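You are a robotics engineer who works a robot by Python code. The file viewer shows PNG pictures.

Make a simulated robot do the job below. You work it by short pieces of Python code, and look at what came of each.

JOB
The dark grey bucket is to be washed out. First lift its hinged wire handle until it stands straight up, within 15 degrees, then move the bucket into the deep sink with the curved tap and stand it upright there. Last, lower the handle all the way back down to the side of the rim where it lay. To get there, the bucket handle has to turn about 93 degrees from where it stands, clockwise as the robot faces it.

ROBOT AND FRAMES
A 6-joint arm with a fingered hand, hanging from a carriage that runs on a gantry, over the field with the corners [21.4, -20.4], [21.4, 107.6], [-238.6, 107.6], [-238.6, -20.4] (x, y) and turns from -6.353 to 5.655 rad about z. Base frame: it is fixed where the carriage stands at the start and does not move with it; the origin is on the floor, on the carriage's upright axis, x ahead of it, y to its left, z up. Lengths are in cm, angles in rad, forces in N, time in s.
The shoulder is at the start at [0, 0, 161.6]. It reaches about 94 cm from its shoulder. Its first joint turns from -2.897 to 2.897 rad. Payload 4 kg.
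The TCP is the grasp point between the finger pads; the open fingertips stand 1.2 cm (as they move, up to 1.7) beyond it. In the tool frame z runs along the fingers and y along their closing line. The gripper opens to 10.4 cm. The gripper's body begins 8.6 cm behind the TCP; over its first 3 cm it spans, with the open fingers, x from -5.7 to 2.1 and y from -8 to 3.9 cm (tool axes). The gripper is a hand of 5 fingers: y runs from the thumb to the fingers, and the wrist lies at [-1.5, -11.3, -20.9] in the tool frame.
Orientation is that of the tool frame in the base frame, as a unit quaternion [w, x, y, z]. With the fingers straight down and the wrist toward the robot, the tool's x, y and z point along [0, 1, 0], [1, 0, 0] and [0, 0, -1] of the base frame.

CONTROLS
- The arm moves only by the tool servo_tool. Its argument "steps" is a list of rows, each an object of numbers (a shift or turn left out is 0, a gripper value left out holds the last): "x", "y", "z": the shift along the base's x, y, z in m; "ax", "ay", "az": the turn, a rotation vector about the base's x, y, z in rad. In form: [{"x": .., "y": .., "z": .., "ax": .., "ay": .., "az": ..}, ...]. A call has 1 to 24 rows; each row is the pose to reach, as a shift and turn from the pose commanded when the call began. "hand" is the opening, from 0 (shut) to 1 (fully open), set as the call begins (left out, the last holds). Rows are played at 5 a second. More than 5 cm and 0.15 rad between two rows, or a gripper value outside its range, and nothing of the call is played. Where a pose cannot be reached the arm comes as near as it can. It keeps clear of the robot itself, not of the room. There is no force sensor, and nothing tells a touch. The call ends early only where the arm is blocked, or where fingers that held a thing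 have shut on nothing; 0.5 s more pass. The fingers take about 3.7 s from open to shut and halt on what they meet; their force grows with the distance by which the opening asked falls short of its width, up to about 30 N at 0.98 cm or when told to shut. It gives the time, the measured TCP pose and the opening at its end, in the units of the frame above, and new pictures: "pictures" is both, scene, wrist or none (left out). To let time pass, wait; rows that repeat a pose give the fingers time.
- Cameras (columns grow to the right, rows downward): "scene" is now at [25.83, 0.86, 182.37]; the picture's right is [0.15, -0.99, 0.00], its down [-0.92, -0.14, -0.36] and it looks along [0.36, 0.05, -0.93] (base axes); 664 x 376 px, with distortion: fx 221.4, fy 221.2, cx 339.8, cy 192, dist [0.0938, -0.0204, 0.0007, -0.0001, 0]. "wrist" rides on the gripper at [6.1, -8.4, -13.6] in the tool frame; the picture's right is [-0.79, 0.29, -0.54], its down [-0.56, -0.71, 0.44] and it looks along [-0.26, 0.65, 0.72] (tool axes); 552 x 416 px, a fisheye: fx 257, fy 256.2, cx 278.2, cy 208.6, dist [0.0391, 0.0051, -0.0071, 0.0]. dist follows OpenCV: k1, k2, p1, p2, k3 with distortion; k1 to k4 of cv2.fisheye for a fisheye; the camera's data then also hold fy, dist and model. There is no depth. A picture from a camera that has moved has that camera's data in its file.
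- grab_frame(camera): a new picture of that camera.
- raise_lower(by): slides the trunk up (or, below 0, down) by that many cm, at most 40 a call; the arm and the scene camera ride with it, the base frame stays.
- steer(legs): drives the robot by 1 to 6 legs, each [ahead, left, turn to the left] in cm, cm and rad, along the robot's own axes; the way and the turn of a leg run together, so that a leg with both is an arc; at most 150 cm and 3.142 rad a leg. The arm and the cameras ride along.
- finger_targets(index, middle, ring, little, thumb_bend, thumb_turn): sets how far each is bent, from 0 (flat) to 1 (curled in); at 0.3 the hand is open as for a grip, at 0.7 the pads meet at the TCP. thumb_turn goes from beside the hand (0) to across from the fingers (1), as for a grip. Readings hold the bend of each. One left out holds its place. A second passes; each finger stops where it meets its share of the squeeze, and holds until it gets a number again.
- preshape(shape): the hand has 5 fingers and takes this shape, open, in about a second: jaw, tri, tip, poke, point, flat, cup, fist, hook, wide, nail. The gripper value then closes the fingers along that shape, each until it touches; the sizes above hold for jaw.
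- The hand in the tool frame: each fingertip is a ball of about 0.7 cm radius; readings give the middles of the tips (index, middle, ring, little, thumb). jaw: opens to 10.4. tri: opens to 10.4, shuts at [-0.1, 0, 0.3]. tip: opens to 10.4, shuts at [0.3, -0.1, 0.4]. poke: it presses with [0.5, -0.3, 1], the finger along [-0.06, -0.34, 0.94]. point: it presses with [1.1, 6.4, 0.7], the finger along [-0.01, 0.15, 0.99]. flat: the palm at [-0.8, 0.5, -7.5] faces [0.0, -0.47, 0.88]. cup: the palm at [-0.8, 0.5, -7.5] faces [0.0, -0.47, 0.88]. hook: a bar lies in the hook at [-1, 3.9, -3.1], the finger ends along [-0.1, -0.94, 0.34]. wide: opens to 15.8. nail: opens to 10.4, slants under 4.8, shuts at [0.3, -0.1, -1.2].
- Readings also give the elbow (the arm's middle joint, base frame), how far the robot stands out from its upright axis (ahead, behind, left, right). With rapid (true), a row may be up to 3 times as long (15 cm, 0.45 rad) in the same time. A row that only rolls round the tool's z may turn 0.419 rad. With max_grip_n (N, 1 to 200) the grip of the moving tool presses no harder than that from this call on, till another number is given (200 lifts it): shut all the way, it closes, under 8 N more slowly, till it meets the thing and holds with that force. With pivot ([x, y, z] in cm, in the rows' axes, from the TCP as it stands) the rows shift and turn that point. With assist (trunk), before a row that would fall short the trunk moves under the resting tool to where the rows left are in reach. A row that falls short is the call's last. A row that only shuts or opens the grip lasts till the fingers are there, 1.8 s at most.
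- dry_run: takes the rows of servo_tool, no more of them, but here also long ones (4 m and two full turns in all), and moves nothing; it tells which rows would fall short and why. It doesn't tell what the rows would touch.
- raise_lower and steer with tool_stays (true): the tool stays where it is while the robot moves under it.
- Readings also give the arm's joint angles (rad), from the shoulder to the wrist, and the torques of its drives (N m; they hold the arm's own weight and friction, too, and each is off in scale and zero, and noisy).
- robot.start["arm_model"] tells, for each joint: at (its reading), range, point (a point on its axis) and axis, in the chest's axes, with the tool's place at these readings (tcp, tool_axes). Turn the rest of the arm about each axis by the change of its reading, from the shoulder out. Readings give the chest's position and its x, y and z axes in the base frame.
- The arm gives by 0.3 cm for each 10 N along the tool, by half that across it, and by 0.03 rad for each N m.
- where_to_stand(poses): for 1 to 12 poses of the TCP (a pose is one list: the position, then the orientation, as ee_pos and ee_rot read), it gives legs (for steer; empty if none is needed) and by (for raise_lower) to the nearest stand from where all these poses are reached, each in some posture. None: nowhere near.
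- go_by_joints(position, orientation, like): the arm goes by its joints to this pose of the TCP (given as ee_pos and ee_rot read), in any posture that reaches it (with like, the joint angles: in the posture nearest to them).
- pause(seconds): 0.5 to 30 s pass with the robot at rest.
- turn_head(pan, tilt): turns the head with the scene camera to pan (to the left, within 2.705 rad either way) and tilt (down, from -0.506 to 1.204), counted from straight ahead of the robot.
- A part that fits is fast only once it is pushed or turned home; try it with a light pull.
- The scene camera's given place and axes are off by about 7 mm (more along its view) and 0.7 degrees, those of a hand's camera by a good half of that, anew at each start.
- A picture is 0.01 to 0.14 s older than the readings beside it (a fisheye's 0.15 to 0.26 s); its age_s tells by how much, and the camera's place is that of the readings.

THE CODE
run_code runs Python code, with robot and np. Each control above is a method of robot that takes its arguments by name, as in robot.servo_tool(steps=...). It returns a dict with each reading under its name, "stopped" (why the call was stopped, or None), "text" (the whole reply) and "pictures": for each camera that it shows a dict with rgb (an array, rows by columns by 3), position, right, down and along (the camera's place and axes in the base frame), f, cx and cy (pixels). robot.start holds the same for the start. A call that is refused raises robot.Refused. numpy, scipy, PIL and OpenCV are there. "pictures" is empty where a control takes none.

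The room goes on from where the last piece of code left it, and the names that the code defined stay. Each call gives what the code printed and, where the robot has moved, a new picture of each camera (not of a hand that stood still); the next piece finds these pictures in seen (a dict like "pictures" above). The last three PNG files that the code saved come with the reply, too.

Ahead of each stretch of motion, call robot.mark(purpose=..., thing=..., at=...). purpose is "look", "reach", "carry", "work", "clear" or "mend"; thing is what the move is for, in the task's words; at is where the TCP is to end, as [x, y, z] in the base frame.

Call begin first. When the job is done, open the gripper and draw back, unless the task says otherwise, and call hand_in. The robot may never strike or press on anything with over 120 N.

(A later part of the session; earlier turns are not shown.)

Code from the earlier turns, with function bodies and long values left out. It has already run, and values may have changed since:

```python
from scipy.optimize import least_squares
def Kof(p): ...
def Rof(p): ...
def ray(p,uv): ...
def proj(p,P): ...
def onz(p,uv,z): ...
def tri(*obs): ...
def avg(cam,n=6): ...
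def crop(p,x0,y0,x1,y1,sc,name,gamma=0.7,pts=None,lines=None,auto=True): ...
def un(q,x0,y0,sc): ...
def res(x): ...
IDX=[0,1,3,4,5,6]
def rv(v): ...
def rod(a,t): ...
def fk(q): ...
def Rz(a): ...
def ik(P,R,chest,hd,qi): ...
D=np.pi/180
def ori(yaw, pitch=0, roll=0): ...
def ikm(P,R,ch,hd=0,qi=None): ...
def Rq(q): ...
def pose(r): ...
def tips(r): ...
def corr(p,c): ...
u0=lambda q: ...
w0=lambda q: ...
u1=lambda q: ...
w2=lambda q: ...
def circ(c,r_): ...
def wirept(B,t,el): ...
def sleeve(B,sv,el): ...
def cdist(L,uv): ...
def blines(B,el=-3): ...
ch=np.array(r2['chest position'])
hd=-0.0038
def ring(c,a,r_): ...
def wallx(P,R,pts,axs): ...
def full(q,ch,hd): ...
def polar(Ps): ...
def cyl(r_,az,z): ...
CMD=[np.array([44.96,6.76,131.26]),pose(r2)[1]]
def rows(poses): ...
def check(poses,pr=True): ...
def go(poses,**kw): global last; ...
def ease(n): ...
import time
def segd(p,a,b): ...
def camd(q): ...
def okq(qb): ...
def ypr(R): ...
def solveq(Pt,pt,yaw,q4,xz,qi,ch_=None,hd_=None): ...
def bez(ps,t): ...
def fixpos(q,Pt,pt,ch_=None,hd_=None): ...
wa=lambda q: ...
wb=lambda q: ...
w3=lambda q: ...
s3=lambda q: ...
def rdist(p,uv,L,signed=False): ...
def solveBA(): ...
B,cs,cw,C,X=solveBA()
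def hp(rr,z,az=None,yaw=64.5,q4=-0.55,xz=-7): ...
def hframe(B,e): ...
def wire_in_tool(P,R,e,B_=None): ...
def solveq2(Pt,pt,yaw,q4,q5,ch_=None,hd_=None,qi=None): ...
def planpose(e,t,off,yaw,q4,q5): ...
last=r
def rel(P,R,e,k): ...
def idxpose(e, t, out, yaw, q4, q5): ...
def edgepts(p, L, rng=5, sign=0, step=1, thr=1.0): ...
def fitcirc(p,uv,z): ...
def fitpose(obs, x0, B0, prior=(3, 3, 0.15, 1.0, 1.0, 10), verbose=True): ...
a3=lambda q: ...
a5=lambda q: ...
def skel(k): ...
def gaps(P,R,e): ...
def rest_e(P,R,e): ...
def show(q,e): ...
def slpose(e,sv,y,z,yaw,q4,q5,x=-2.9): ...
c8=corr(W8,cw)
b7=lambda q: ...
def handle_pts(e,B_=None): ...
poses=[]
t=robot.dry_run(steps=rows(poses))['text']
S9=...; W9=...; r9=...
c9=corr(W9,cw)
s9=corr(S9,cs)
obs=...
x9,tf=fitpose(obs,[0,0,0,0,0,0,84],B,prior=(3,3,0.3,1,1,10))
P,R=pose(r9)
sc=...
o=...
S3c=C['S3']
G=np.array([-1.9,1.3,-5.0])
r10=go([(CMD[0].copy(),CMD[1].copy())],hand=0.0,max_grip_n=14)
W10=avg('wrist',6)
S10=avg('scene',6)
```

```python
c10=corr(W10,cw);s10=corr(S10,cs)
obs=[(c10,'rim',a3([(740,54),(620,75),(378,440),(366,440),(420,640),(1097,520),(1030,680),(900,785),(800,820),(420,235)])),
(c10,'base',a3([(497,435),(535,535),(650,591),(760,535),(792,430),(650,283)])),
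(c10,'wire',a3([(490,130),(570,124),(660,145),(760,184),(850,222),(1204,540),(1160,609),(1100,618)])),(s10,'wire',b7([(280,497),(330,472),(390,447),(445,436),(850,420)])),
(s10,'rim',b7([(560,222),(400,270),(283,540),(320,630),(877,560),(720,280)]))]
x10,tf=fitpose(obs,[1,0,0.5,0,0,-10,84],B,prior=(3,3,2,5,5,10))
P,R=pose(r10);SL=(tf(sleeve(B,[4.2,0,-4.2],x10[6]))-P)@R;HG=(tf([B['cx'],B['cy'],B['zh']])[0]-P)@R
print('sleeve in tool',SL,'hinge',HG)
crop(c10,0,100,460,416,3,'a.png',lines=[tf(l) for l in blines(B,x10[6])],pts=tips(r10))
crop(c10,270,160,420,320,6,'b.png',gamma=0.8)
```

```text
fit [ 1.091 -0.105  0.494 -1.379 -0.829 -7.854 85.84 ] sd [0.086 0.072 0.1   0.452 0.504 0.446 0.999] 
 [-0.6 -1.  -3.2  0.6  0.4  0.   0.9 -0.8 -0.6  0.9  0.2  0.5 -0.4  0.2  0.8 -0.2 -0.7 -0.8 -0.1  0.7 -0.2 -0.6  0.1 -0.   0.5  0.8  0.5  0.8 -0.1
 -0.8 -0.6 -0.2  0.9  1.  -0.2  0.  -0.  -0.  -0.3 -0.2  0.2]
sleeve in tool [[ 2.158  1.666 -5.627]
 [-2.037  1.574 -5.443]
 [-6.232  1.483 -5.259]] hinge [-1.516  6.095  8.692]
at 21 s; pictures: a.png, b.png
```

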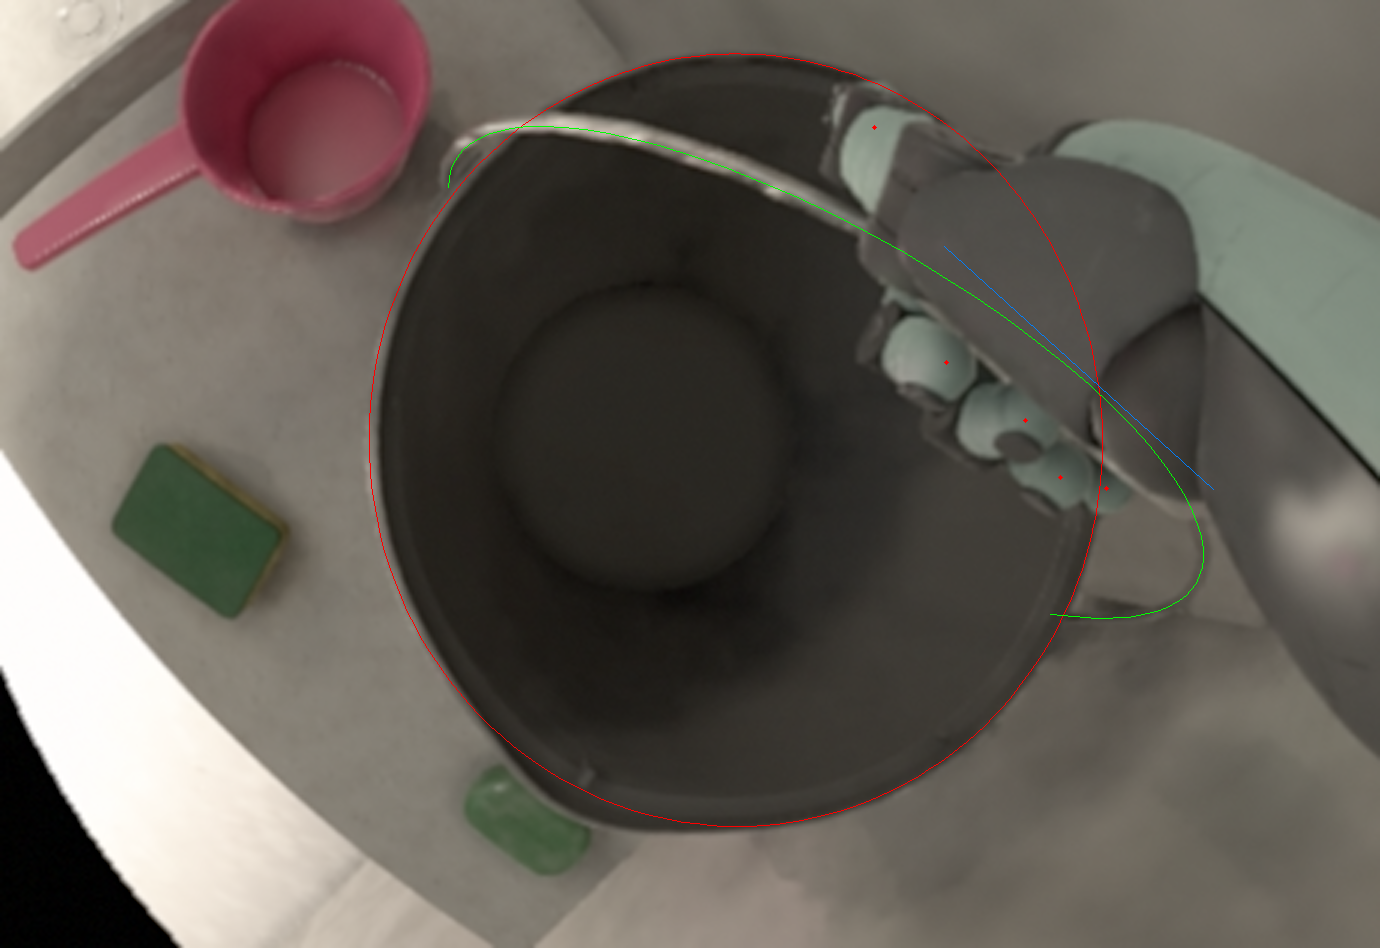

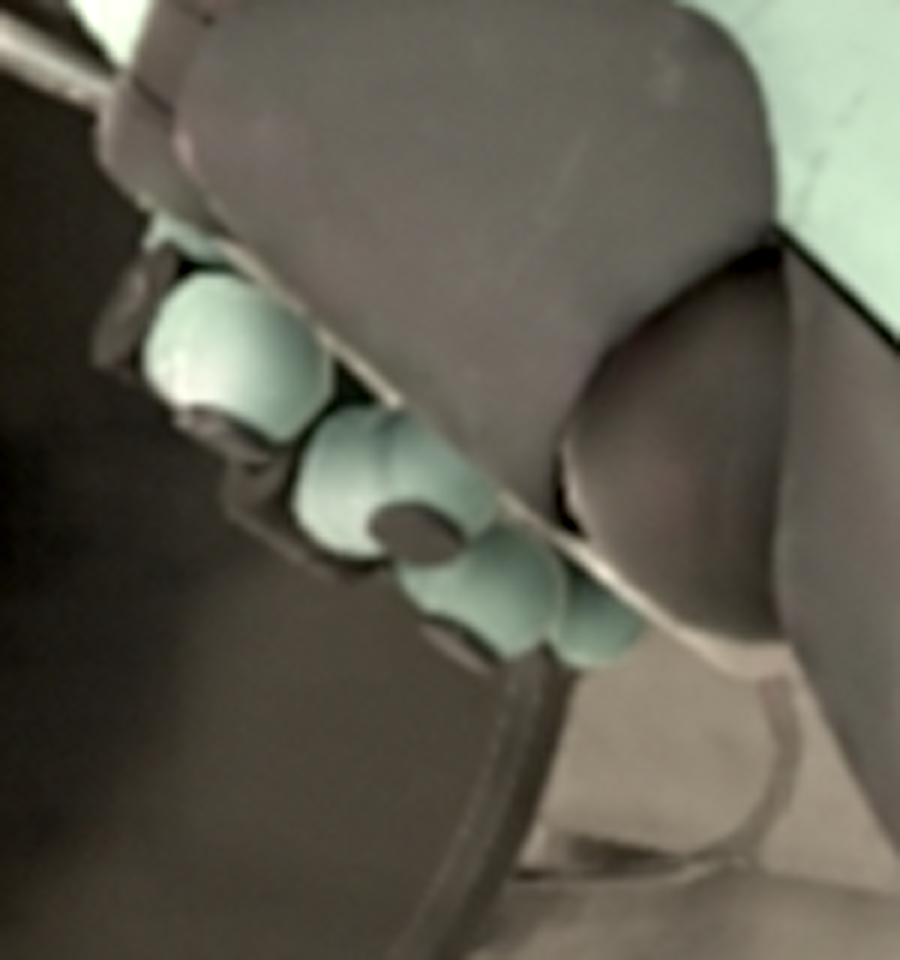

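```python
AXT=(SL[0]-SL[2])/np.linalg.norm(SL[0]-SL[2])
AXT=rod([0,1,0],0)@AXT
def chest(r): return np.array(r['chest position']),np.arctan2(r['chest axes'][0][1],r['chest axes'][0][0])
def carryq(Hc,q4,q5,ch_,tilt=0.0,qi=None):
    def mk(x): return np.array([x[0],x[1],0,x[2],q4,q5,x[3]])
    def f(x):
        P,R,_,_=full(mk(x),ch_,hd);return np.r_[P+R@HG-Hc,((R@AXT)[2]-np.sin(tilt*D))*30]
    az=-(np.arctan2(Hc[1]-ch_[1],Hc[0]-ch_[0])-hd)
    return mk(least_squares(f,[az,0.2,2.1,-.2] if qi is None else qi).x)
def desc(q,ch_):
    P,R,pts,_=full(q,ch_,hd);a=R@AXT;v=R@(SL[1]-HG);u=np.cross(a,[0,0,1]);u/=np.linalg.norm(u)
    print(q[IDX].round(2),ypr(R).round(1),'hinge',(P+R@HG).round(1),'yaw %.1f tilt %.1f e %.1f'%(np.arctan2(u[1],u[0])/D,np.arcsin(a[2])/D,np.arctan2(v[2],v@u)/D),np.array(camd(q)).round(1),'wrist',pts[4].round(0));return P,R
desc(np.array(r10['joint angles']),ch)
ch3=ch+[0,0,3.0]
Pf,Rf=desc(carryq(np.array([15,32.8,79.5]),0,-1.4,ch+[0,0,-25]),ch+[0,0,-25])
robot.mark(purpose="carry",thing="bucket",at=[float(v) for v in Pf])
r=robot.raise_lower(by=3.0);last=r
ch_new,hd=chest(r);CMD[0]=CMD[0]+[0,0,ch_new[2]-ch[2]];ch=ch_new
print(r['ee_pos'],CMD[0],r['joint torques'],r['fingertips'],r['stopped'])
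qa,_,_=ik(CMD[0],CMD[1],ch,hd,r['joint angles']);H0=CMD[0]+CMD[1]@HG;t0=np.arcsin((CMD[1]@AXT)[2])/D
poses=[]
for t in ease(9):
    Hc=bez([H0,[39,-26.8,117],[39,-24.5,119.0]],t)
    poses.append(desc(carryq(Hc,qa[4],qa[5]-0.015*t,ch,t0*(1-t)),ch))
print(robot.dry_run(steps=rows(poses))['text'])
```

```text
[ 0.15  0.13  2.11  0.15 -1.97 -0.56] [14.2 21.3 -3.8] hinge [ 40.2 -27.2 108. ] yaw 13.6 tilt -1.7 e 86.5 [7.2 6.1] wrist [ 34. -27. 142.]
[-1.28  0.12  1.88  0.   -1.4  -0.08] [76.5  2.6 -2.5] hinge [15.  32.8 79.5] yaw 75.3 tilt 0.0 e 105.1 [12.7 11.5] wrist [ 10.  17. 110.]
[36.97, -25.75, 121.11] [ 37.085 -25.712 121.234] [-0.06, 13.65, 0.5, 9.35, 0.04, 0.58, 0.07] [[0.75, 0.47, -4.55], [-0.98, 0.25, -4.86], [-2.76, 0.0, -4.33], [-4.59, 1.26, -3.52], [3.89, 5.24, -4.32]] None
[ 0.15  0.11  2.15  0.15 -1.96 -0.52] [11.9 19.6 -3.9] hinge [ 40.  -27.1 111.8] yaw 11.2 tilt -1.7 e 88.2 [7.5 6.3] wrist [ 33. -26. 145.]
[ 0.15  0.1   2.2   0.15 -1.96 -0.47] [ 9.4 17.6 -3.7] hinge [ 39.8 -27.  112.9] yaw 8.6 tilt -1.5 e 90.2 [7.7 6.6] wrist [ 32. -26. 146.]
[ 0.15  0.08  2.26  0.15 -1.96 -0.43] [ 7.2 15.3 -3.5] hinge [ 39.6 -26.8 114.1] yaw 6.3 tilt -1.3 e 92.4 [7.9 6.8] wrist [ 30. -26. 147.]
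[ 0.15  0.06  2.32  0.15 -1.97 -0.4 ] [ 5.6 13.1 -3.3] hinge [ 39.4 -26.5 115.4] yaw 4.6 tilt -1.0 e 94.7 [8.1 7. ] wrist [ 29. -26. 148.]
[ 0.14  0.05  2.37  0.15 -1.97 -0.37] [ 4.6 11.1 -3.1] hinge [ 39.2 -26.1 116.6] yaw 3.4 tilt -0.8 e 96.6 [8.3 7.2] wrist [ 28. -25. 149.]
[ 0.13  0.03  2.41  0.15 -1.97 -0.35] [ 4.   9.6 -2.8] hinge [ 39.1 -25.7 117.5] yaw 2.8 tilt -0.5 e 98.2 [8.4 7.3] wrist [ 27. -25. 150.]
[ 0.12  0.03  2.44  0.15 -1.97 -0.33] [ 3.8  8.4 -2.6] hinge [ 39.  -25.2 118.3] yaw 2.6 tilt -0.3 e 99.3 [8.4 7.4] wrist [ 26. -25. 150.]
[ 0.11  0.02  2.46  0.15 -1.97 -0.32] [ 3.8  7.7 -2.5] hinge [ 39.  -24.8 118.7] yaw 2.6 tilt -0.1 e 100.1 [8.5 7.4] wrist [ 26. -24. 150.]
[ 0.11  0.02  2.47  0.15 -1.97 -0.31] [ 3.9  7.3 -2.4] hinge [ 39.  -24.5 119. ] yaw 2.6 tilt -0.0 e 100.5 [8.5 7.4] wrist [ 25. -24. 151.]
every row is in reach
fingertips at the last pose, as now bent (base frame): [[34.8, -22.0, 132.6], [34.8, -23.7, 133.1], [34.6, -25.4, 132.6], [36.0, -27.2, 131.7], [39.3, -18.5, 131.7]]
at 22 s; pictures: scene, wrist
```

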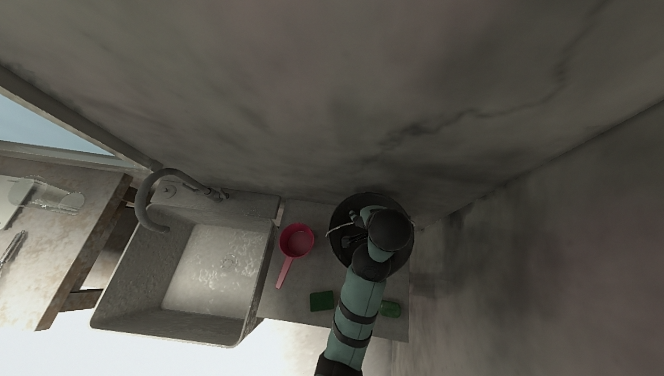

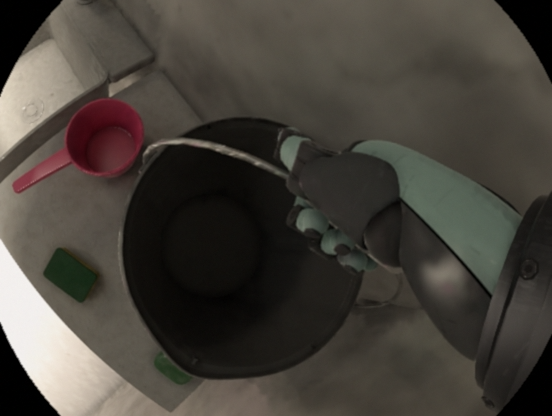

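```python
W11=avg('wrist',4)
r12=go(poses)
time.sleep(1)
W12=avg('wrist',6);S12=avg('scene',6)
def rigid(r_):
    P,R=pose(r_);P0,R0=pose(r10);return lambda Q:((tf10(Q)-P0)@R0)@R.T+P
tf10=tf
L_=[rigid(r12)(l) for l in blines(B,x10[6])]
crop(corr(W12,cw),0,100,460,416,3,'a.png',lines=L_,pts=tips(r12))
crop(corr(S12,cs),290,160,430,290,7,'b.png',lines=L_)
```

```text
stopped None err [0.089 0.088 0.075] [ 0.    -0.001  0.002] 
 q [0.11, 0.021, 0.0, 2.464, 0.15, -1.97, -0.323] tq [-0.7, 10.84, 0.22, 8.72, -0.13, 1.06, 0.11] 
 grip 1.01 [0.93, 0.96, 0.89, 0.76, 0.81, 0.14] [[0.76, 0.11, -4.87], [-1.03, 0.09, -5.3], [-2.64, -0.11, -4.77], [-4.57, 0.93, -3.68], [3.89, 5.24, -4.32]] chest [-1.54, -20.01, 164.69]
at 24 s; pictures: scene, wrist, a.png, b.png
```

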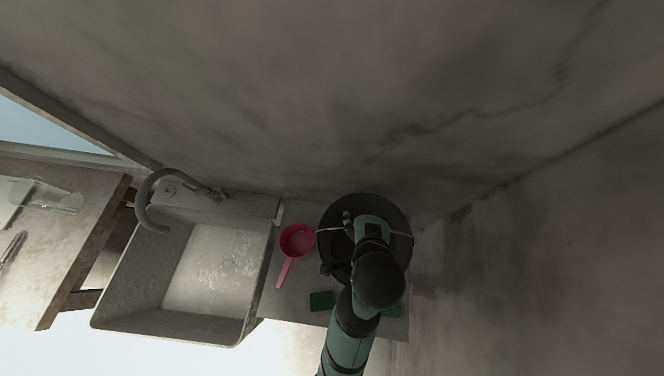

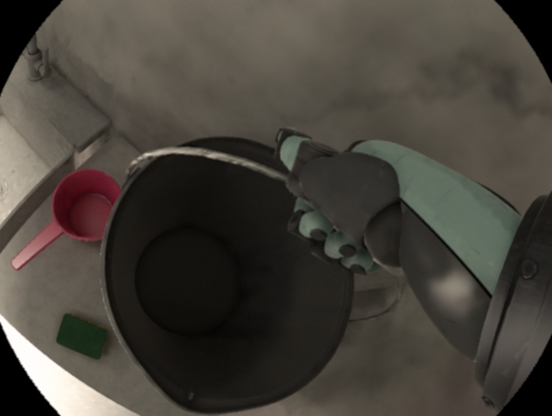

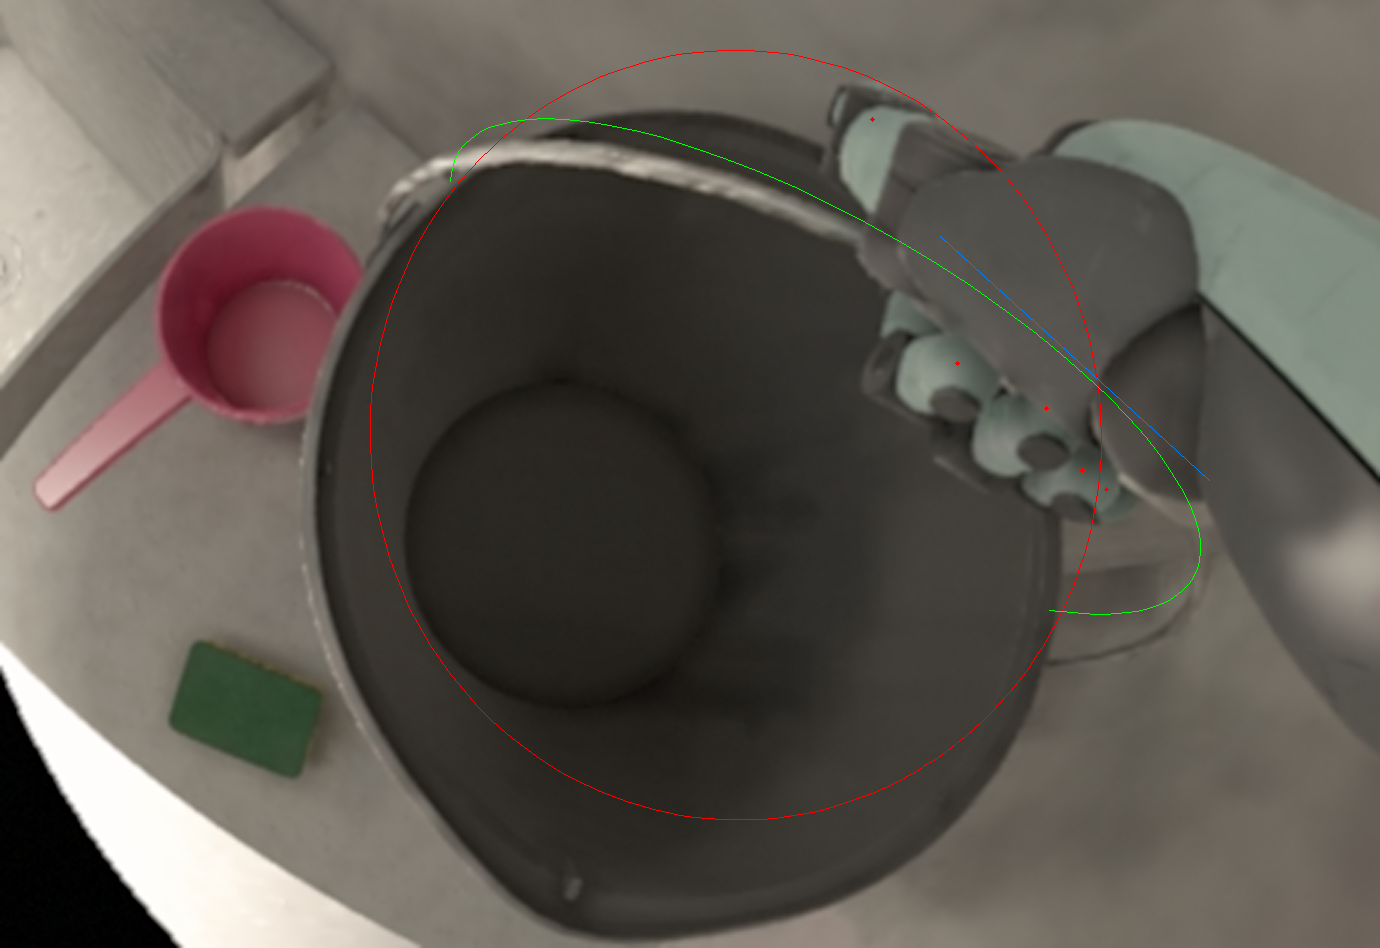

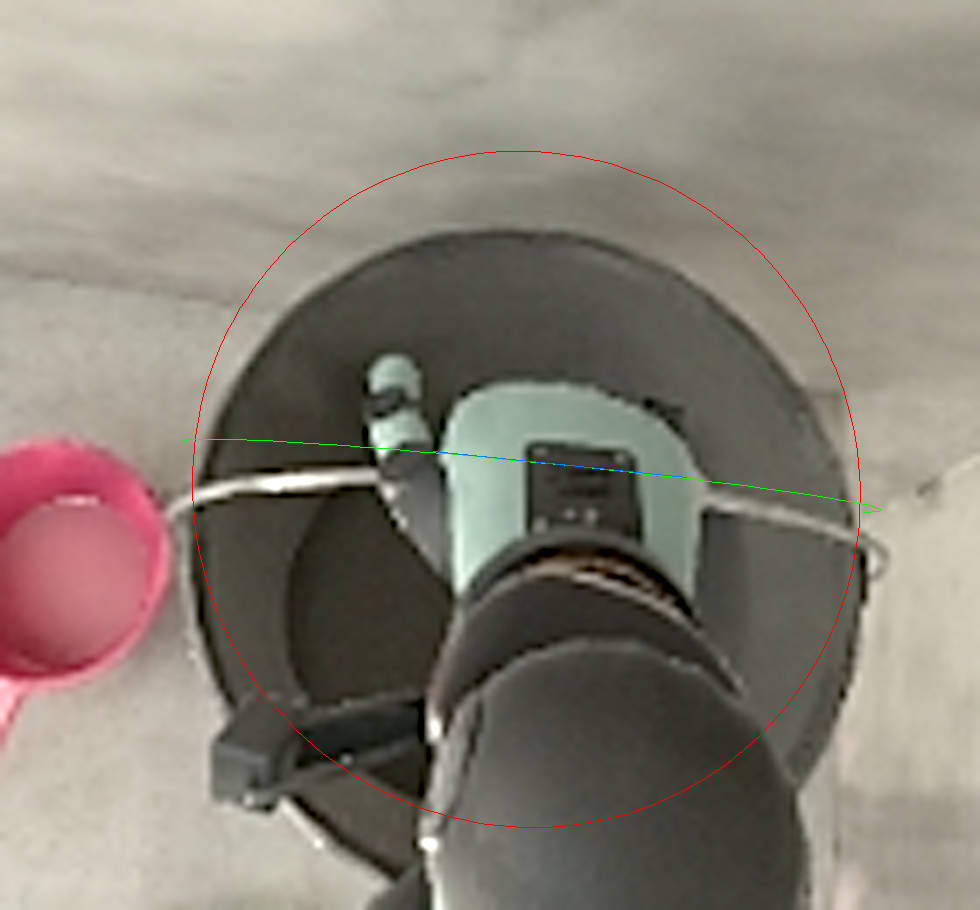

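```python
c12=corr(W12,cw);s12=corr(S12,cs)
obs=[(c12,'rim',a3([(670,109),(780,125),(316,500),(302,500),(350,710),(1061,560),(1030,730),(900,860),(800,910),(345,305)])),
(c12,'base',a3([(404,540),(450,655),(570,708),(680,665),(720,555),(560,381)])),
(c12,'wire',a3([(430,167),(510,152),(620,161),(730,190),(850,231),(1204,565),(1160,638),(1080,660)])),(s12,'wire',b7([(200,495),(280,481),(360,475),(730,502),(800,518),(860,535)])),
(s12,'rim',b7([(500,227),(330,272),(190,600),(220,690),(862,620),(700,290)]))]
x12,tf=fitpose(obs,[-3,2,11,0,0,-19,88],B,prior=(9,9,9,9,9,20))
P,R=pose(r12);SL=(tf(sleeve(B,[4.2,0,-4.2],x12[6]))-P)@R;HG=(tf([B['cx'],B['cy'],B['zh']])[0]-P)@R;AXT=(SL[0]-SL[2])/np.linalg.norm(SL[0]-SL[2])
print('sleeve in tool',SL,'hinge',HG,P+R@HG,'base',tf([B['cx'],B['cy'],84]))
ch,hd=chest(r12);qa,_,_=ik(CMD[0],CMD[1],ch,hd,r12['joint angles']);desc(qa,ch)
```

```text
fit [ -3.041   2.658  11.989   1.359  -0.312 -16.736  90.273] sd [0.098 0.07  0.119 0.453 0.518 0.483 1.043] 
 [-0.6  0.7 -1.7 -1.8 -0.9 -1.7  0.9 -1.2 -2.  -0.2 -0.2  0.4  0.6 -0.5  0.3 -0.9 -0.9 -0.4 -0.   0.6 -0.2  2.4  0.5  0.4  0.   0.  -0.   0.3  0.4
  0.  -0.4 -0.  -0.6  0.1  0.4 -0.3 -0.   0.1  0.1  0.2 -0.   0.1]
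sleeve in tool [[ 1.983  0.79  -6.351]
 [-2.208  0.859 -6.09 ]
 [-6.4    0.927 -5.829]] hinge [-1.26   2.899  8.589] [ 35.931 -24.361 119.574] base [[ 36.06  -23.802  95.996]]
[ 0.11  0.02  2.47  0.15 -1.97 -0.32] [ 3.9  7.3 -2.4] hinge [ 35.8 -24.5 119.5] yaw 4.7 tilt 1.3 e 90.6 [8.5 7.4] wrist [ 25. -24. 151.]
at 24 s; pictures: none, as the robot has not moved
```

```python
def carryS(Sc,q4,q5,ch_,tilt=0.0):
    def mk(x): return np.array([x[0],x[1],0,x[2],q4,q5,x[3]])
    def f(x):
        P,R,_,_=full(mk(x),ch_,hd);return np.r_[P+R@SL[1]-Sc,((R@AXT)[2]-np.sin(tilt*D))*30]
    az=-(np.arctan2(Sc[1]-ch_[1],Sc[0]-ch_[0])-hd)
    return mk(least_squares(f,[az,0.2,2.1,-.2]).x)
S_0=CMD[0]+CMD[1]@SL[1];poses=[];n=24
for i in range(1,n+1):
    u=i/n;t=3*u*u-2*u**3
    Sc=bez([S_0,[40,-3,S_0[2]],[23,14,S_0[2]],[15,32.8,S_0[2]]],t);k=np.clip((t-0.78)/0.22,0,1);Sc[2]-=4.5*k*k
    q=carryS(Sc,qa[4]*(1-t),-1.97+0.07*t*t,ch,1.3*(1-t));poses.append(desc(q,ch))
    if t>0.7:print('     tap gap',np.hypot(Sc[0]-31.4,Sc[1]-41.9)-15.3)
t=robot.dry_run(steps=rows(poses))['text'];print(t)
```

```text
[ 0.1   0.02  2.47  0.14 -1.97 -0.31] [ 4.3  7.1 -2.4] hinge [ 35.9 -24.1 119.5] yaw 5.1 tilt 1.3 e 90.8 [8.6 7.5] wrist [ 25. -24. 151.]
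[ 0.07  0.02  2.46  0.14 -1.97 -0.31] [ 5.7  7.1 -2.4] hinge [ 36.1 -23.2 119.5] yaw 6.5 tilt 1.3 e 90.8 [8.6 7.5] wrist [ 26. -23. 151.]
[ 0.03  0.03  2.46  0.14 -1.97 -0.31] [ 7.9  7.2 -2.4] hinge [ 36.3 -21.7 119.5] yaw 8.7 tilt 1.2 e 90.7 [8.6 7.5] wrist [ 26. -22. 151.]
[-0.02  0.03  2.46  0.13 -1.97 -0.3 ] [10.8  7.2 -2.5] hinge [ 36.4 -19.7 119.5] yaw 11.6 tilt 1.2 e 90.7 [8.6 7.5] wrist [ 26. -21. 151.]
[-0.08  0.03  2.45  0.13 -1.97 -0.29] [14.3  7.3 -2.5] hinge [ 36.5 -17.3 119.5] yaw 15.1 tilt 1.2 e 90.6 [8.7 7.6] wrist [ 26. -19. 151.]
[-0.15  0.04  2.45  0.12 -1.97 -0.29] [18.2  7.3 -2.6] hinge [ 36.3 -14.6 119.5] yaw 19.0 tilt 1.1 e 90.6 [8.7 7.6] wrist [ 26. -17. 151.]
[-0.23  0.04  2.44  0.12 -1.97 -0.28] [22.5  7.3 -2.6] hinge [ 35.9 -11.6 119.5] yaw 23.3 tilt 1.0 e 90.6 [8.8 7.7] wrist [ 26. -15. 151.]
[-0.32  0.04  2.44  0.11 -1.97 -0.27] [27.1  7.3 -2.7] hinge [ 35.3  -8.4 119.5] yaw 27.9 tilt 1.0 e 90.6 [8.8 7.7] wrist [ 26. -12. 151.]
[-0.41  0.05  2.43  0.1  -1.96 -0.26] [32.   7.3 -2.8] hinge [ 34.3  -5.1 119.5] yaw 32.8 tilt 0.9 e 90.6 [8.9 7.8] wrist [ 25. -10. 151.]
[-0.5   0.06  2.42  0.09 -1.96 -0.24] [37.1  7.3 -2.9] hinge [ 33.1  -1.6 119.5] yaw 37.9 tilt 0.8 e 90.6 [9.  7.9] wrist [ 24.  -7. 151.]
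[-0.6   0.07  2.41  0.08 -1.96 -0.23] [42.3  7.3 -3. ] hinge [ 31.6   1.9 119.5] yaw 43.1 tilt 0.7 e 90.6 [9.1 8. ] wrist [ 23.  -4. 151.]
[-0.69  0.08  2.39  0.07 -1.95 -0.22] [47.5  7.4 -3. ] hinge [ 29.9   5.3 119.5] yaw 48.3 tilt 0.7 e 90.5 [9.2 8.1] wrist [ 22.  -1. 151.]
[-0.79  0.11  2.36  0.06 -1.95 -0.21] [52.6  7.5 -3.1] hinge [ 28.1   8.8 119.5] yaw 53.4 tilt 0.6 e 90.4 [9.2 8.1] wrist [ 21.   1. 151.]
[-0.87  0.13  2.32  0.05 -1.94 -0.2 ] [57.4  7.7 -3.2] hinge [ 26.2  12.1 119.5] yaw 58.3 tilt 0.5 e 90.2 [9.3 8.2] wrist [ 20.   4. 151.]
[-0.96  0.17  2.28  0.05 -1.94 -0.19] [61.9  8.1 -3.3] hinge [ 24.2  15.3 119.5] yaw 62.8 tilt 0.4 e 89.8 [9.4 8.3] wrist [ 18.   7. 151.]
[-1.03  0.21  2.22  0.04 -1.93 -0.18] [65.9  8.6 -3.4] hinge [ 22.4  18.3 119.5] yaw 66.8 tilt 0.3 e 89.3 [9.5 8.4] wrist [ 17.  10. 151.]
     tap gap 9.801811129535071
[-1.09  0.25  2.17  0.03 -1.93 -0.17] [69.5  9.2 -3.4] hinge [ 20.6  21.1 119.5] yaw 70.4 tilt 0.3 e 88.7 [9.5 8.4] wrist [ 16.  13. 151.]
     tap gap 7.794380284175336
[-1.15  0.29  2.09  0.02 -1.92 -0.17] [72.7 10.6 -3.5] hinge [ 19.   23.4 119.1] yaw 73.6 tilt 0.2 e 87.3 [9.6 8.5] wrist [ 15.  16. 151.]
     tap gap 6.231720371517017
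[-1.19  0.33  2.01  0.02 -1.91 -0.18] [75.6 12.6 -3.6] hinge [ 17.7  25.4 118.5] yaw 76.6 tilt 0.1 e 85.3 [9.6 8.5] wrist [ 14.  19. 150.]
     tap gap 5.095585013606222
[-1.22  0.37  1.92  0.01 -1.91 -0.19] [78.3 15.1 -3.7] hinge [ 16.5  26.8 117.6] yaw 79.2 tilt 0.1 e 82.8 [9.6 8.4] wrist [ 14.  21. 150.]
     tap gap 4.332630322831232
[-1.25  0.41  1.84  0.01 -1.91 -0.2 ] [80.7 17.5 -3.8] hinge [ 15.7  27.9 116.8] yaw 81.6 tilt 0.1 e 80.4 [9.5 8.4] wrist [ 13.  24. 149.]
     tap gap 3.8654470316997944
[-1.27  0.44  1.77  0.   -1.9  -0.22] [82.8 19.8 -3.9] hinge [ 15.1  28.7 116.1] yaw 83.8 tilt 0.0 e 78.1 [9.4 8.3] wrist [ 13.  25. 149.]
     tap gap 3.6093985782198352
[-1.28  0.46  1.72  0.   -1.9  -0.23] [84.4 21.3 -3.9] hinge [ 14.8  29.1 115.6] yaw 85.4 tilt 0.0 e 76.6 [9.3 8.2] wrist [ 13.  27. 148.]
     tap gap 3.4897038120452812
[-1.28  0.47  1.7   0.   -1.9  -0.24] [85.  21.9 -3.9] hinge [ 14.7  29.2 115.4] yaw 86.0 tilt 0.0 e 76.0 [9.3 8.2] wrist [ 13.  27. 148.]
     tap gap 3.4555325171001208
every row is in reach
fingertips at the last pose, as now bent (base frame): [[12.1, 31.9, 128.8], [13.7, 31.8, 129.3], [15.4, 31.5, 129.0], [17.5, 31.9, 127.6], [9.3, 36.6, 126.1]]
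at 24 s; pictures: scene, wrist
```

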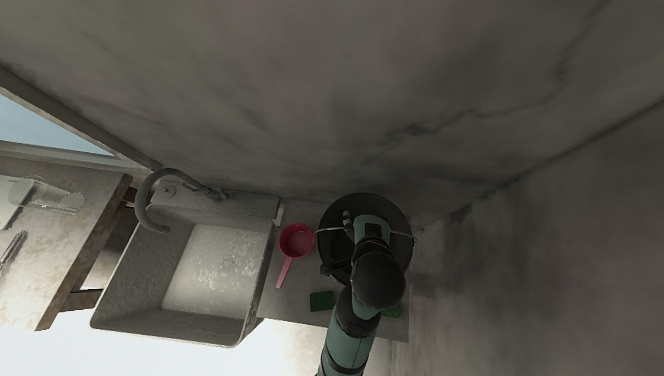

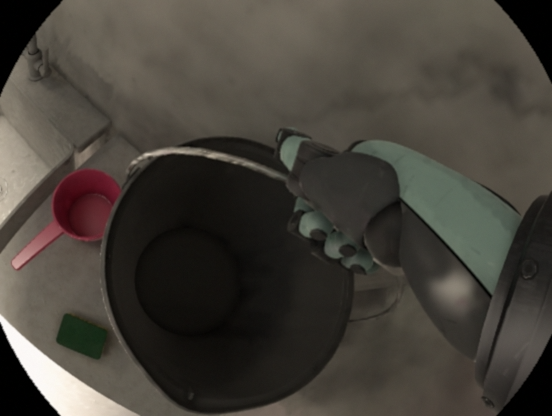

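```python
poses=[]
for i in range(1,n+1):
    u=i/n;t=3*u*u-2*u**3
    Sc=bez([S_0,[40,-3,S_0[2]],[23,14,S_0[2]],[14.9,33.4,S_0[2]]],t);k=np.clip((t-0.78)/0.22,0,1);Sc[2]-=4.5*k*k
    q=carryS(Sc,qa[4]*(1-t),-1.97+0.08*t*t+0.13*k*k,ch,1.3*(1-t));poses.append(desc(q,ch) if i>16 else full(q,ch,hd)[:2])
t=robot.dry_run(steps=rows(poses))['text'];print(t)
if t.startswith('every'):
    r13=go(poses)
    time.sleep(2)
    W13=avg('wrist',6);S13=avg('scene',6)
    crop(corr(W13,cw),0,0,552,416,2,'a.png')
    crop(corr(S13,cs),70,155,330,376,4,'b.png')
```

```text
[-1.1   0.25  2.16  0.03 -1.92 -0.17] [69.7  9.  -3.4] hinge [ 20.6  21.4 119.5] yaw 70.6 tilt 0.3 e 88.9 [9.6 8.5] wrist [ 16.  13. 151.]
[-1.15  0.29  2.09  0.02 -1.9  -0.17] [72.7  9.8 -3.5] hinge [ 19.   24.  119.1] yaw 73.6 tilt 0.2 e 88.1 [9.7 8.6] wrist [ 15.  16. 151.]
[-1.19  0.32  2.01  0.02 -1.88 -0.16] [75.3 10.7 -3.6] hinge [ 17.7  26.3 118.4] yaw 76.2 tilt 0.1 e 87.2 [9.8 8.7] wrist [ 14.  18. 150.]
[-1.23  0.35  1.94  0.01 -1.84 -0.16] [77.3 11.6 -3.7] hinge [ 16.6  28.2 117.5] yaw 78.2 tilt 0.1 e 86.3 [10.   8.9] wrist [ 13.  21. 149.]
[-1.25  0.38  1.87  0.01 -1.81 -0.16] [78.9 12.4 -3.7] hinge [ 15.8  29.8 116.6] yaw 79.8 tilt 0.1 e 85.5 [10.2  9. ] wrist [ 13.  23. 148.]
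[-1.27  0.4   1.81  0.   -1.79 -0.16] [80.1 13.  -3.8] hinge [ 15.2  31.  115.8] yaw 81.0 tilt 0.0 e 84.9 [10.3  9.1] wrist [ 12.  24. 148.]
[-1.28  0.41  1.78  0.   -1.77 -0.16] [80.8 13.4 -3.8] hinge [ 14.8  31.7 115.3] yaw 81.7 tilt 0.0 e 84.5 [10.4  9.2] wrist [ 12.  25. 147.]
[-1.29  0.41  1.76  0.   -1.76 -0.16] [81.  13.5 -3.8] hinge [ 14.7  32.  115.1] yaw 82.0 tilt 0.0 e 84.4 [10.4  9.3] wrist [ 12.  25. 147.]
every row is in reach
fingertips at the last pose, as now bent (base frame): [[11.9, 32.8, 128.6], [13.6, 32.6, 129.1], [15.2, 32.2, 128.8], [17.3, 32.7, 127.6], [9.5, 38.0, 126.6]]
stopped None err [ 0.007  0.081 -0.173] [-0.    -0.001 -0.   ] 
 q [-1.286, 0.41, 0.0, 1.763, -0.002, -1.759, -0.161] tq [-0.47, 20.19, 0.26, 9.36, -0.03, 0.96, 0.13] 
 grip 0.69 [0.98, 1.0, 0.93, 0.79, 0.81, 0.14] [[0.65, -0.31, -5.5], [-1.02, -0.55, -5.78], [-2.58, -0.46, -5.25], [-4.44, 0.6, -3.98], [3.99, 5.17, -4.29]] chest [-1.53, -20.02, 164.69]
at 30 s; pictures: scene, wrist, a.png, b.png
```

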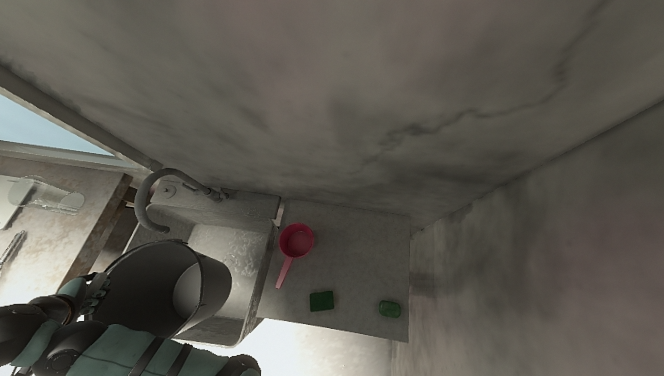

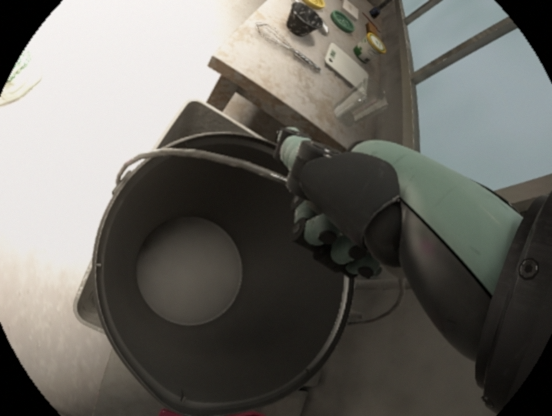

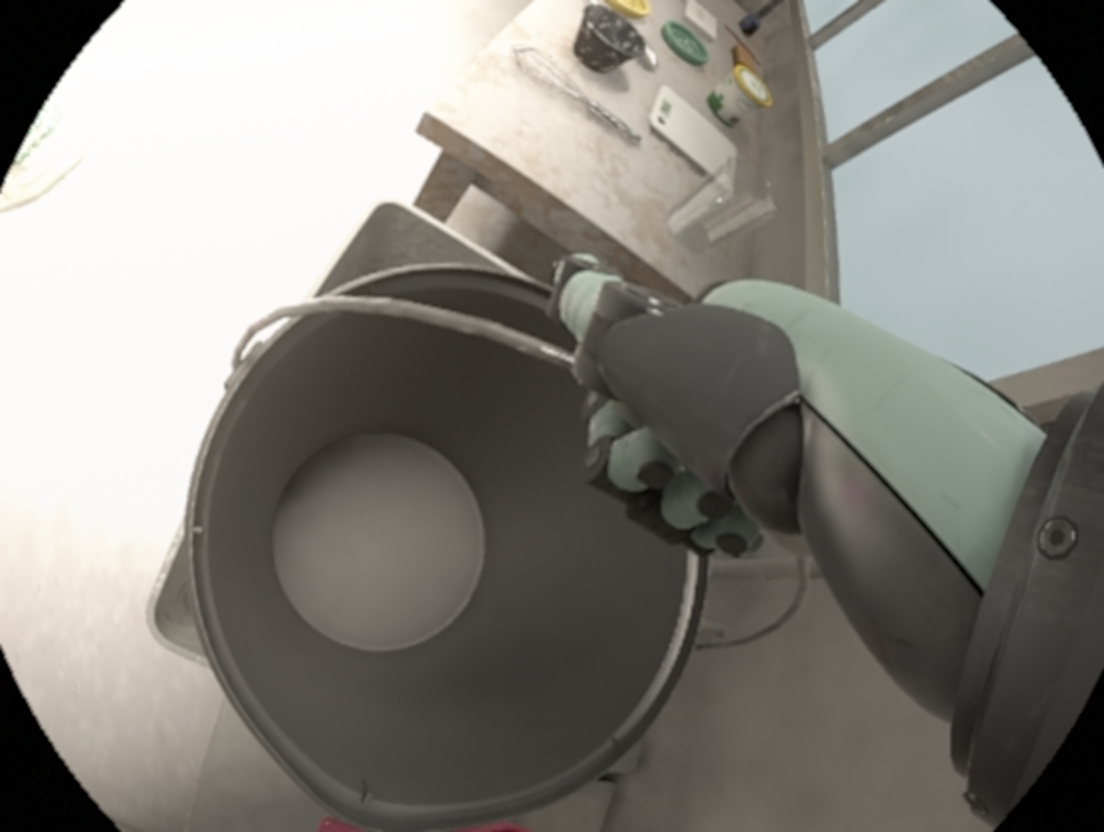

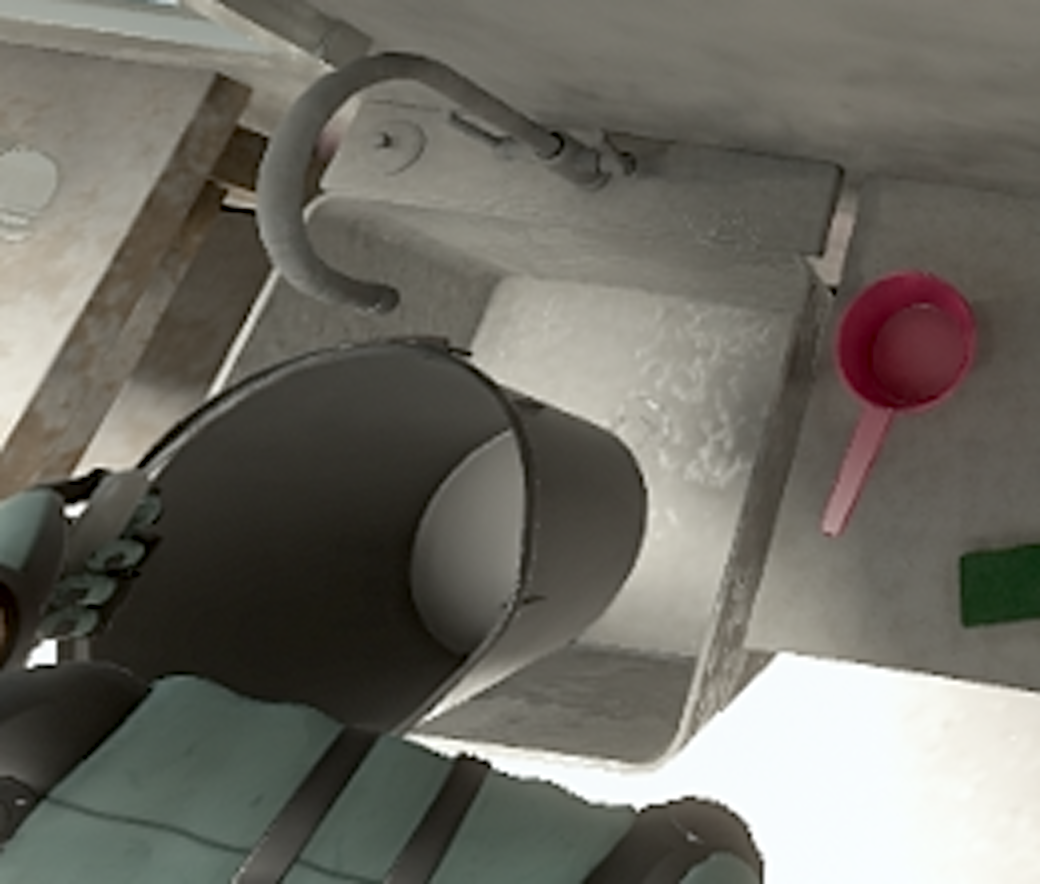

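```python
c13=corr(W13,cw);s13=corr(S13,cs)
obs=[(c13,'rim',w3([(440,262),(440,275),(191,540),(209,540),(215,690),(707,580),(688,580),(660,712),(560,798),(230,398)])),
(c13,'base',w3([(273,540),(303,617),(380,651),(455,620),(485,545),(380,432),(455,465)])),
(c13,'wire',w3([(260,328),(310,306),(370,304),(460,322),(560,356),(803,580),(780,622),(720,644)])),(s13,'wire',s3([(180,430),(250,382),(330,350)])),
(s13,'rim',s3([(540,500),(525,500),(515,410),(480,665)])),(s13,'base',s3([(411,560),(435,490),(490,440),(430,635)]))]
x13,tf=fitpose(obs,[-24,60,7.5,0,0,60,88],B,prior=(9,9,9,9,9,20))
P,R=pose(r13);SL=(tf(sleeve(B,[4.2,0,-4.2],x13[6]))-P)@R;HG=(tf([B['cx'],B['cy'],B['zh']])[0]-P)@R;AXT=(SL[0]-SL[2])/np.linalg.norm(SL[0]-SL[2])
print('sleeve in tool',SL,'hinge',HG,P+R@HG,'base',tf([B['cx'],B['cy'],84]))
ch,hd=chest(r13);qa,_,_=ik(CMD[0],CMD[1],ch,hd,r13['joint angles']);desc(qa,ch)
print('sink FL',tri((c13,w3((384,202))),(C['S3'],s3((46,690))),(C['S0'],un((67,674),120,170,4))))
print('sink FR',tri((c13,w3((148,628))),(C['S3'],s3((652,774))),(s13,s3((665,762)))))
crop(s13,60,255,130,335,12,'a.png',pts=tips(r13),lines=[tf(sleeve(B,[4.2,-4.2],x13[6]))])
crop(c13,270,160,420,320,6,'b.png',gamma=0.7,pts=tips(r13),lines=[tf(sleeve(B,[4.2,-4.2],x13[6]))])
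```

```text
fit [-24.537  58.832   7.345  -0.186   1.48   60.351  83.613] sd [0.066 0.109 0.098 0.459 0.433 0.51  1.066] 
 [ 1.4 -1.3 -0.6  1.4  6.4 -0.2  4.3  0.4  0.4 -1.3 -0.3 -0.6 -0.7 -0.8 -0.4 -0.4 -0.7 -0.4 -0.5 -0.3  0.5  0.1  0.8  0.2 -0.1 -1.  -0.9 -0.2  1.1
 -0.5 -0.2  2.4  0.6 -0.1 -0.4  0.6 -0.1 -0.1 -0.  -0.   0.2  0. ]
sleeve in tool [[ 1.828  0.81  -6.459]
 [-2.355  0.895 -6.089]
 [-6.538  0.98  -5.72 ]] hinge [-1.022  2.633  8.598] [ 14.436  31.812 114.93 ] base [[13.827 31.736 91.353]]
[-1.29  0.41  1.76 -0.   -1.76 -0.16] [81.  13.5 -3.8] hinge [ 14.4  31.7 115.1] yaw 81.9 tilt 1.5 e 83.2 [10.5  9.3] wrist [ 12.  25. 147.]
sink FL (array([-3.013, 69.778, 84.03 ]), [0.15, 0.14, 0.19])
sink FR (array([-2.938, 14.858, 85.76 ]), [0.29, 0.12, 0.25])
at 30 s; pictures: a.png, b.png
```

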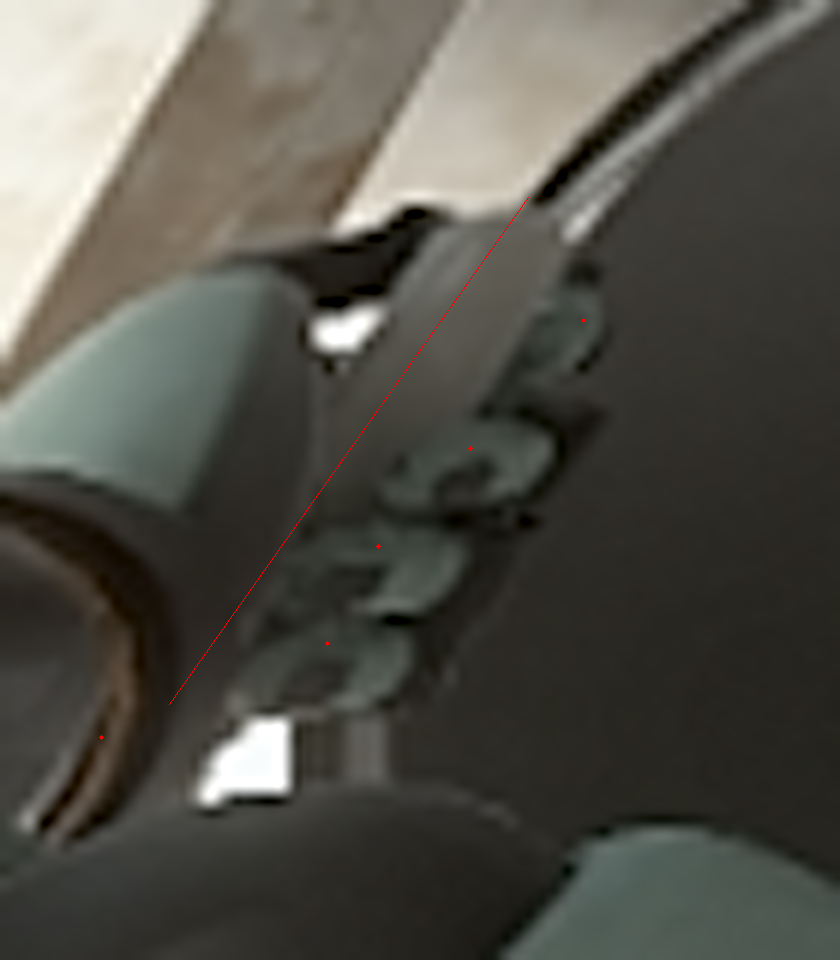

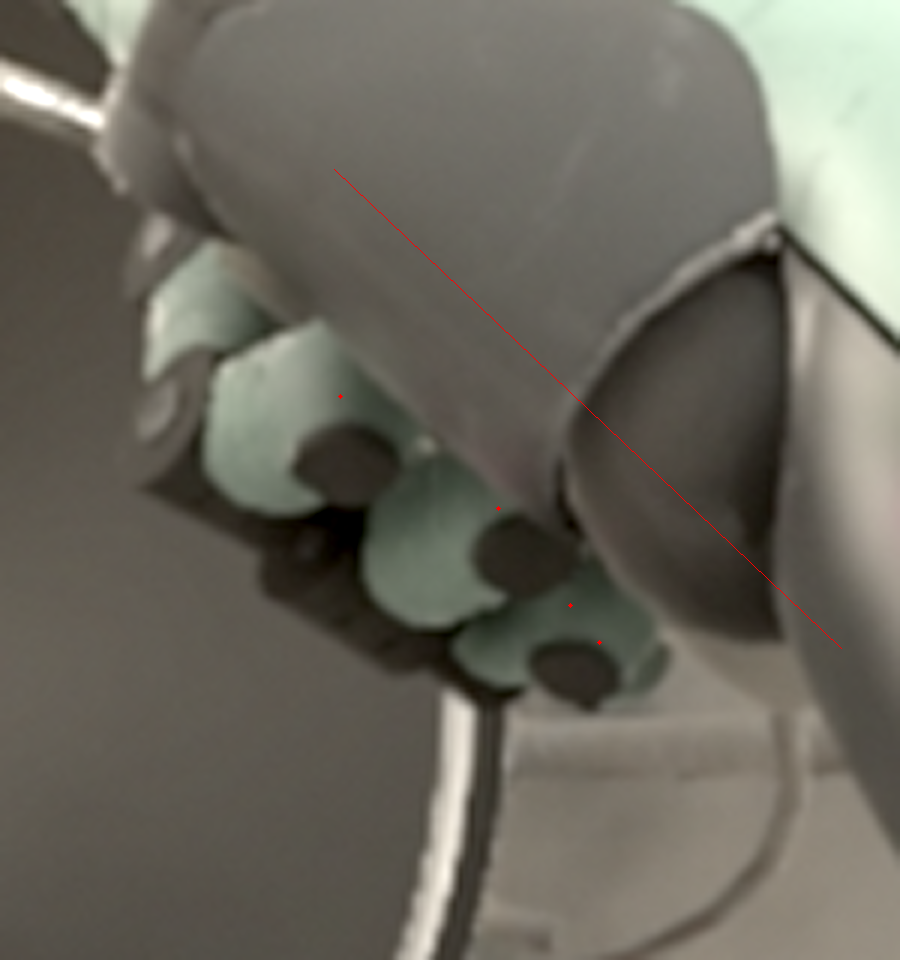

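```python
H0=CMD[0]+CMD[1]@HG;poses=[]
for t in ease(6):
    q=carryq(H0+(np.array([14.9,33.3,112.5])-H0)*t,0.1*t,qa[5]+0.09*t,ch,1.5*(1-t));poses.append(desc(q,ch))
P,R,pts,_=full(q,ch+[0,0,-29],hd);print('arm after the trunk descent',pts[2:])
t=robot.dry_run(steps=rows(poses))['text'];print(t)
if t.startswith('every'):
    go(poses)
    def trunk(by):
        global last,ch,hd
        z0=last['chest position'][2];r=robot.raise_lower(by=by);last=r;ch,hd=chest(r);CMD[0]=CMD[0]+[0,0,ch[2]-z0]
        print(r['stopped'],r['ee_pos'],CMD[0],r['joint torques'],r['fingertips'],r['elbow']);return r
    if not last['stopped']:
        r14=trunk(-28.0)
        time.sleep(1)
        W14=avg('wrist',6);S14=avg('scene',6)
        crop(corr(W14,cw),0,0,552,416,2,'a.png')
        crop(corr(S14,cs),20,130,330,376,4,'b.png')
```

```text
[-1.29  0.41  1.75  0.01 -1.75 -0.18] [81.7 13.6 -3.9] hinge [ 14.5  31.9 114.8] yaw 82.6 tilt 1.3 e 83.2 [10.4  9.2] wrist [ 12.  26. 147.]
[-1.29  0.41  1.73  0.03 -1.73 -0.22] [82.9 13.7 -4.2] hinge [ 14.6  32.2 114.4] yaw 83.8 tilt 1.1 e 83.1 [10.3  9.1] wrist [ 12.  26. 146.]
[-1.29  0.42  1.71  0.05 -1.71 -0.26] [84.1 13.8 -4.6] hinge [ 14.7  32.5 113.8] yaw 85.2 tilt 0.7 e 83.0 [10.2  8.9] wrist [ 12.  26. 146.]
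[-1.3   0.42  1.69  0.07 -1.7  -0.3 ] [85.3 13.9 -4.9] hinge [ 14.8  32.9 113.2] yaw 86.4 tilt 0.4 e 82.9 [10.1  8.8] wrist [ 12.  27. 145.]
[-1.3   0.42  1.67  0.09 -1.68 -0.33] [86.2 14.  -5.2] hinge [ 14.8  33.1 112.8] yaw 87.4 tilt 0.2 e 82.8 [10.   8.7] wrist [ 12.  27. 145.]
[-1.3   0.42  1.65  0.1  -1.67 -0.35] [86.7 14.  -5.3] hinge [ 14.9  33.3 112.5] yaw 87.9 tilt 0.0 e 82.7 [9.9 8.6] wrist [ 12.  27. 144.]
arm after the trunk descent [[  3.501  -1.806 102.977]
 [  9.713  20.662 111.665]
 [ 12.277  27.003 115.446]
 [ 12.951  29.706 109.026]]
every row is in reach
fingertips at the last pose, as now bent (base frame): [[11.9, 33.9, 126.6], [13.5, 33.9, 127.1], [15.2, 33.7, 126.8], [17.2, 34.4, 125.4], [9.0, 39.2, 123.8]]
stopped None err [ 0.013  0.049 -0.002] [-0.002 -0.005 -0.   ] 
 q [-1.302, 0.424, 0.0, 1.653, 0.073, -1.669, -0.328] tq [-0.66, 20.69, 0.68, 9.69, -0.11, 0.91, 0.1] 
 grip 0.68 [0.99, 1.0, 0.94, 0.79, 0.82, 0.15] [[0.74, -0.4, -5.57], [-0.98, -0.52, -5.94], [-2.57, -0.49, -5.39], [-4.44, 0.6, -3.98], [3.95, 5.17, -4.29]] chest [-1.53, -20.03, 164.69]
None [13.02, 32.97, 93.33] [13.057 32.901 93.352] [-0.24, 20.14, 0.33, 9.51, 0.02, 0.98, 0.05] [[0.74, -0.4, -5.57], [-0.98, -0.52, -5.94], [-2.57, -0.49, -5.39], [-4.44, 0.6, -3.98], [3.95, 5.17, -4.29]] [3.94, -1.58, 104.0]
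at 36 s; pictures: scene, wrist, a.png, b.png
```

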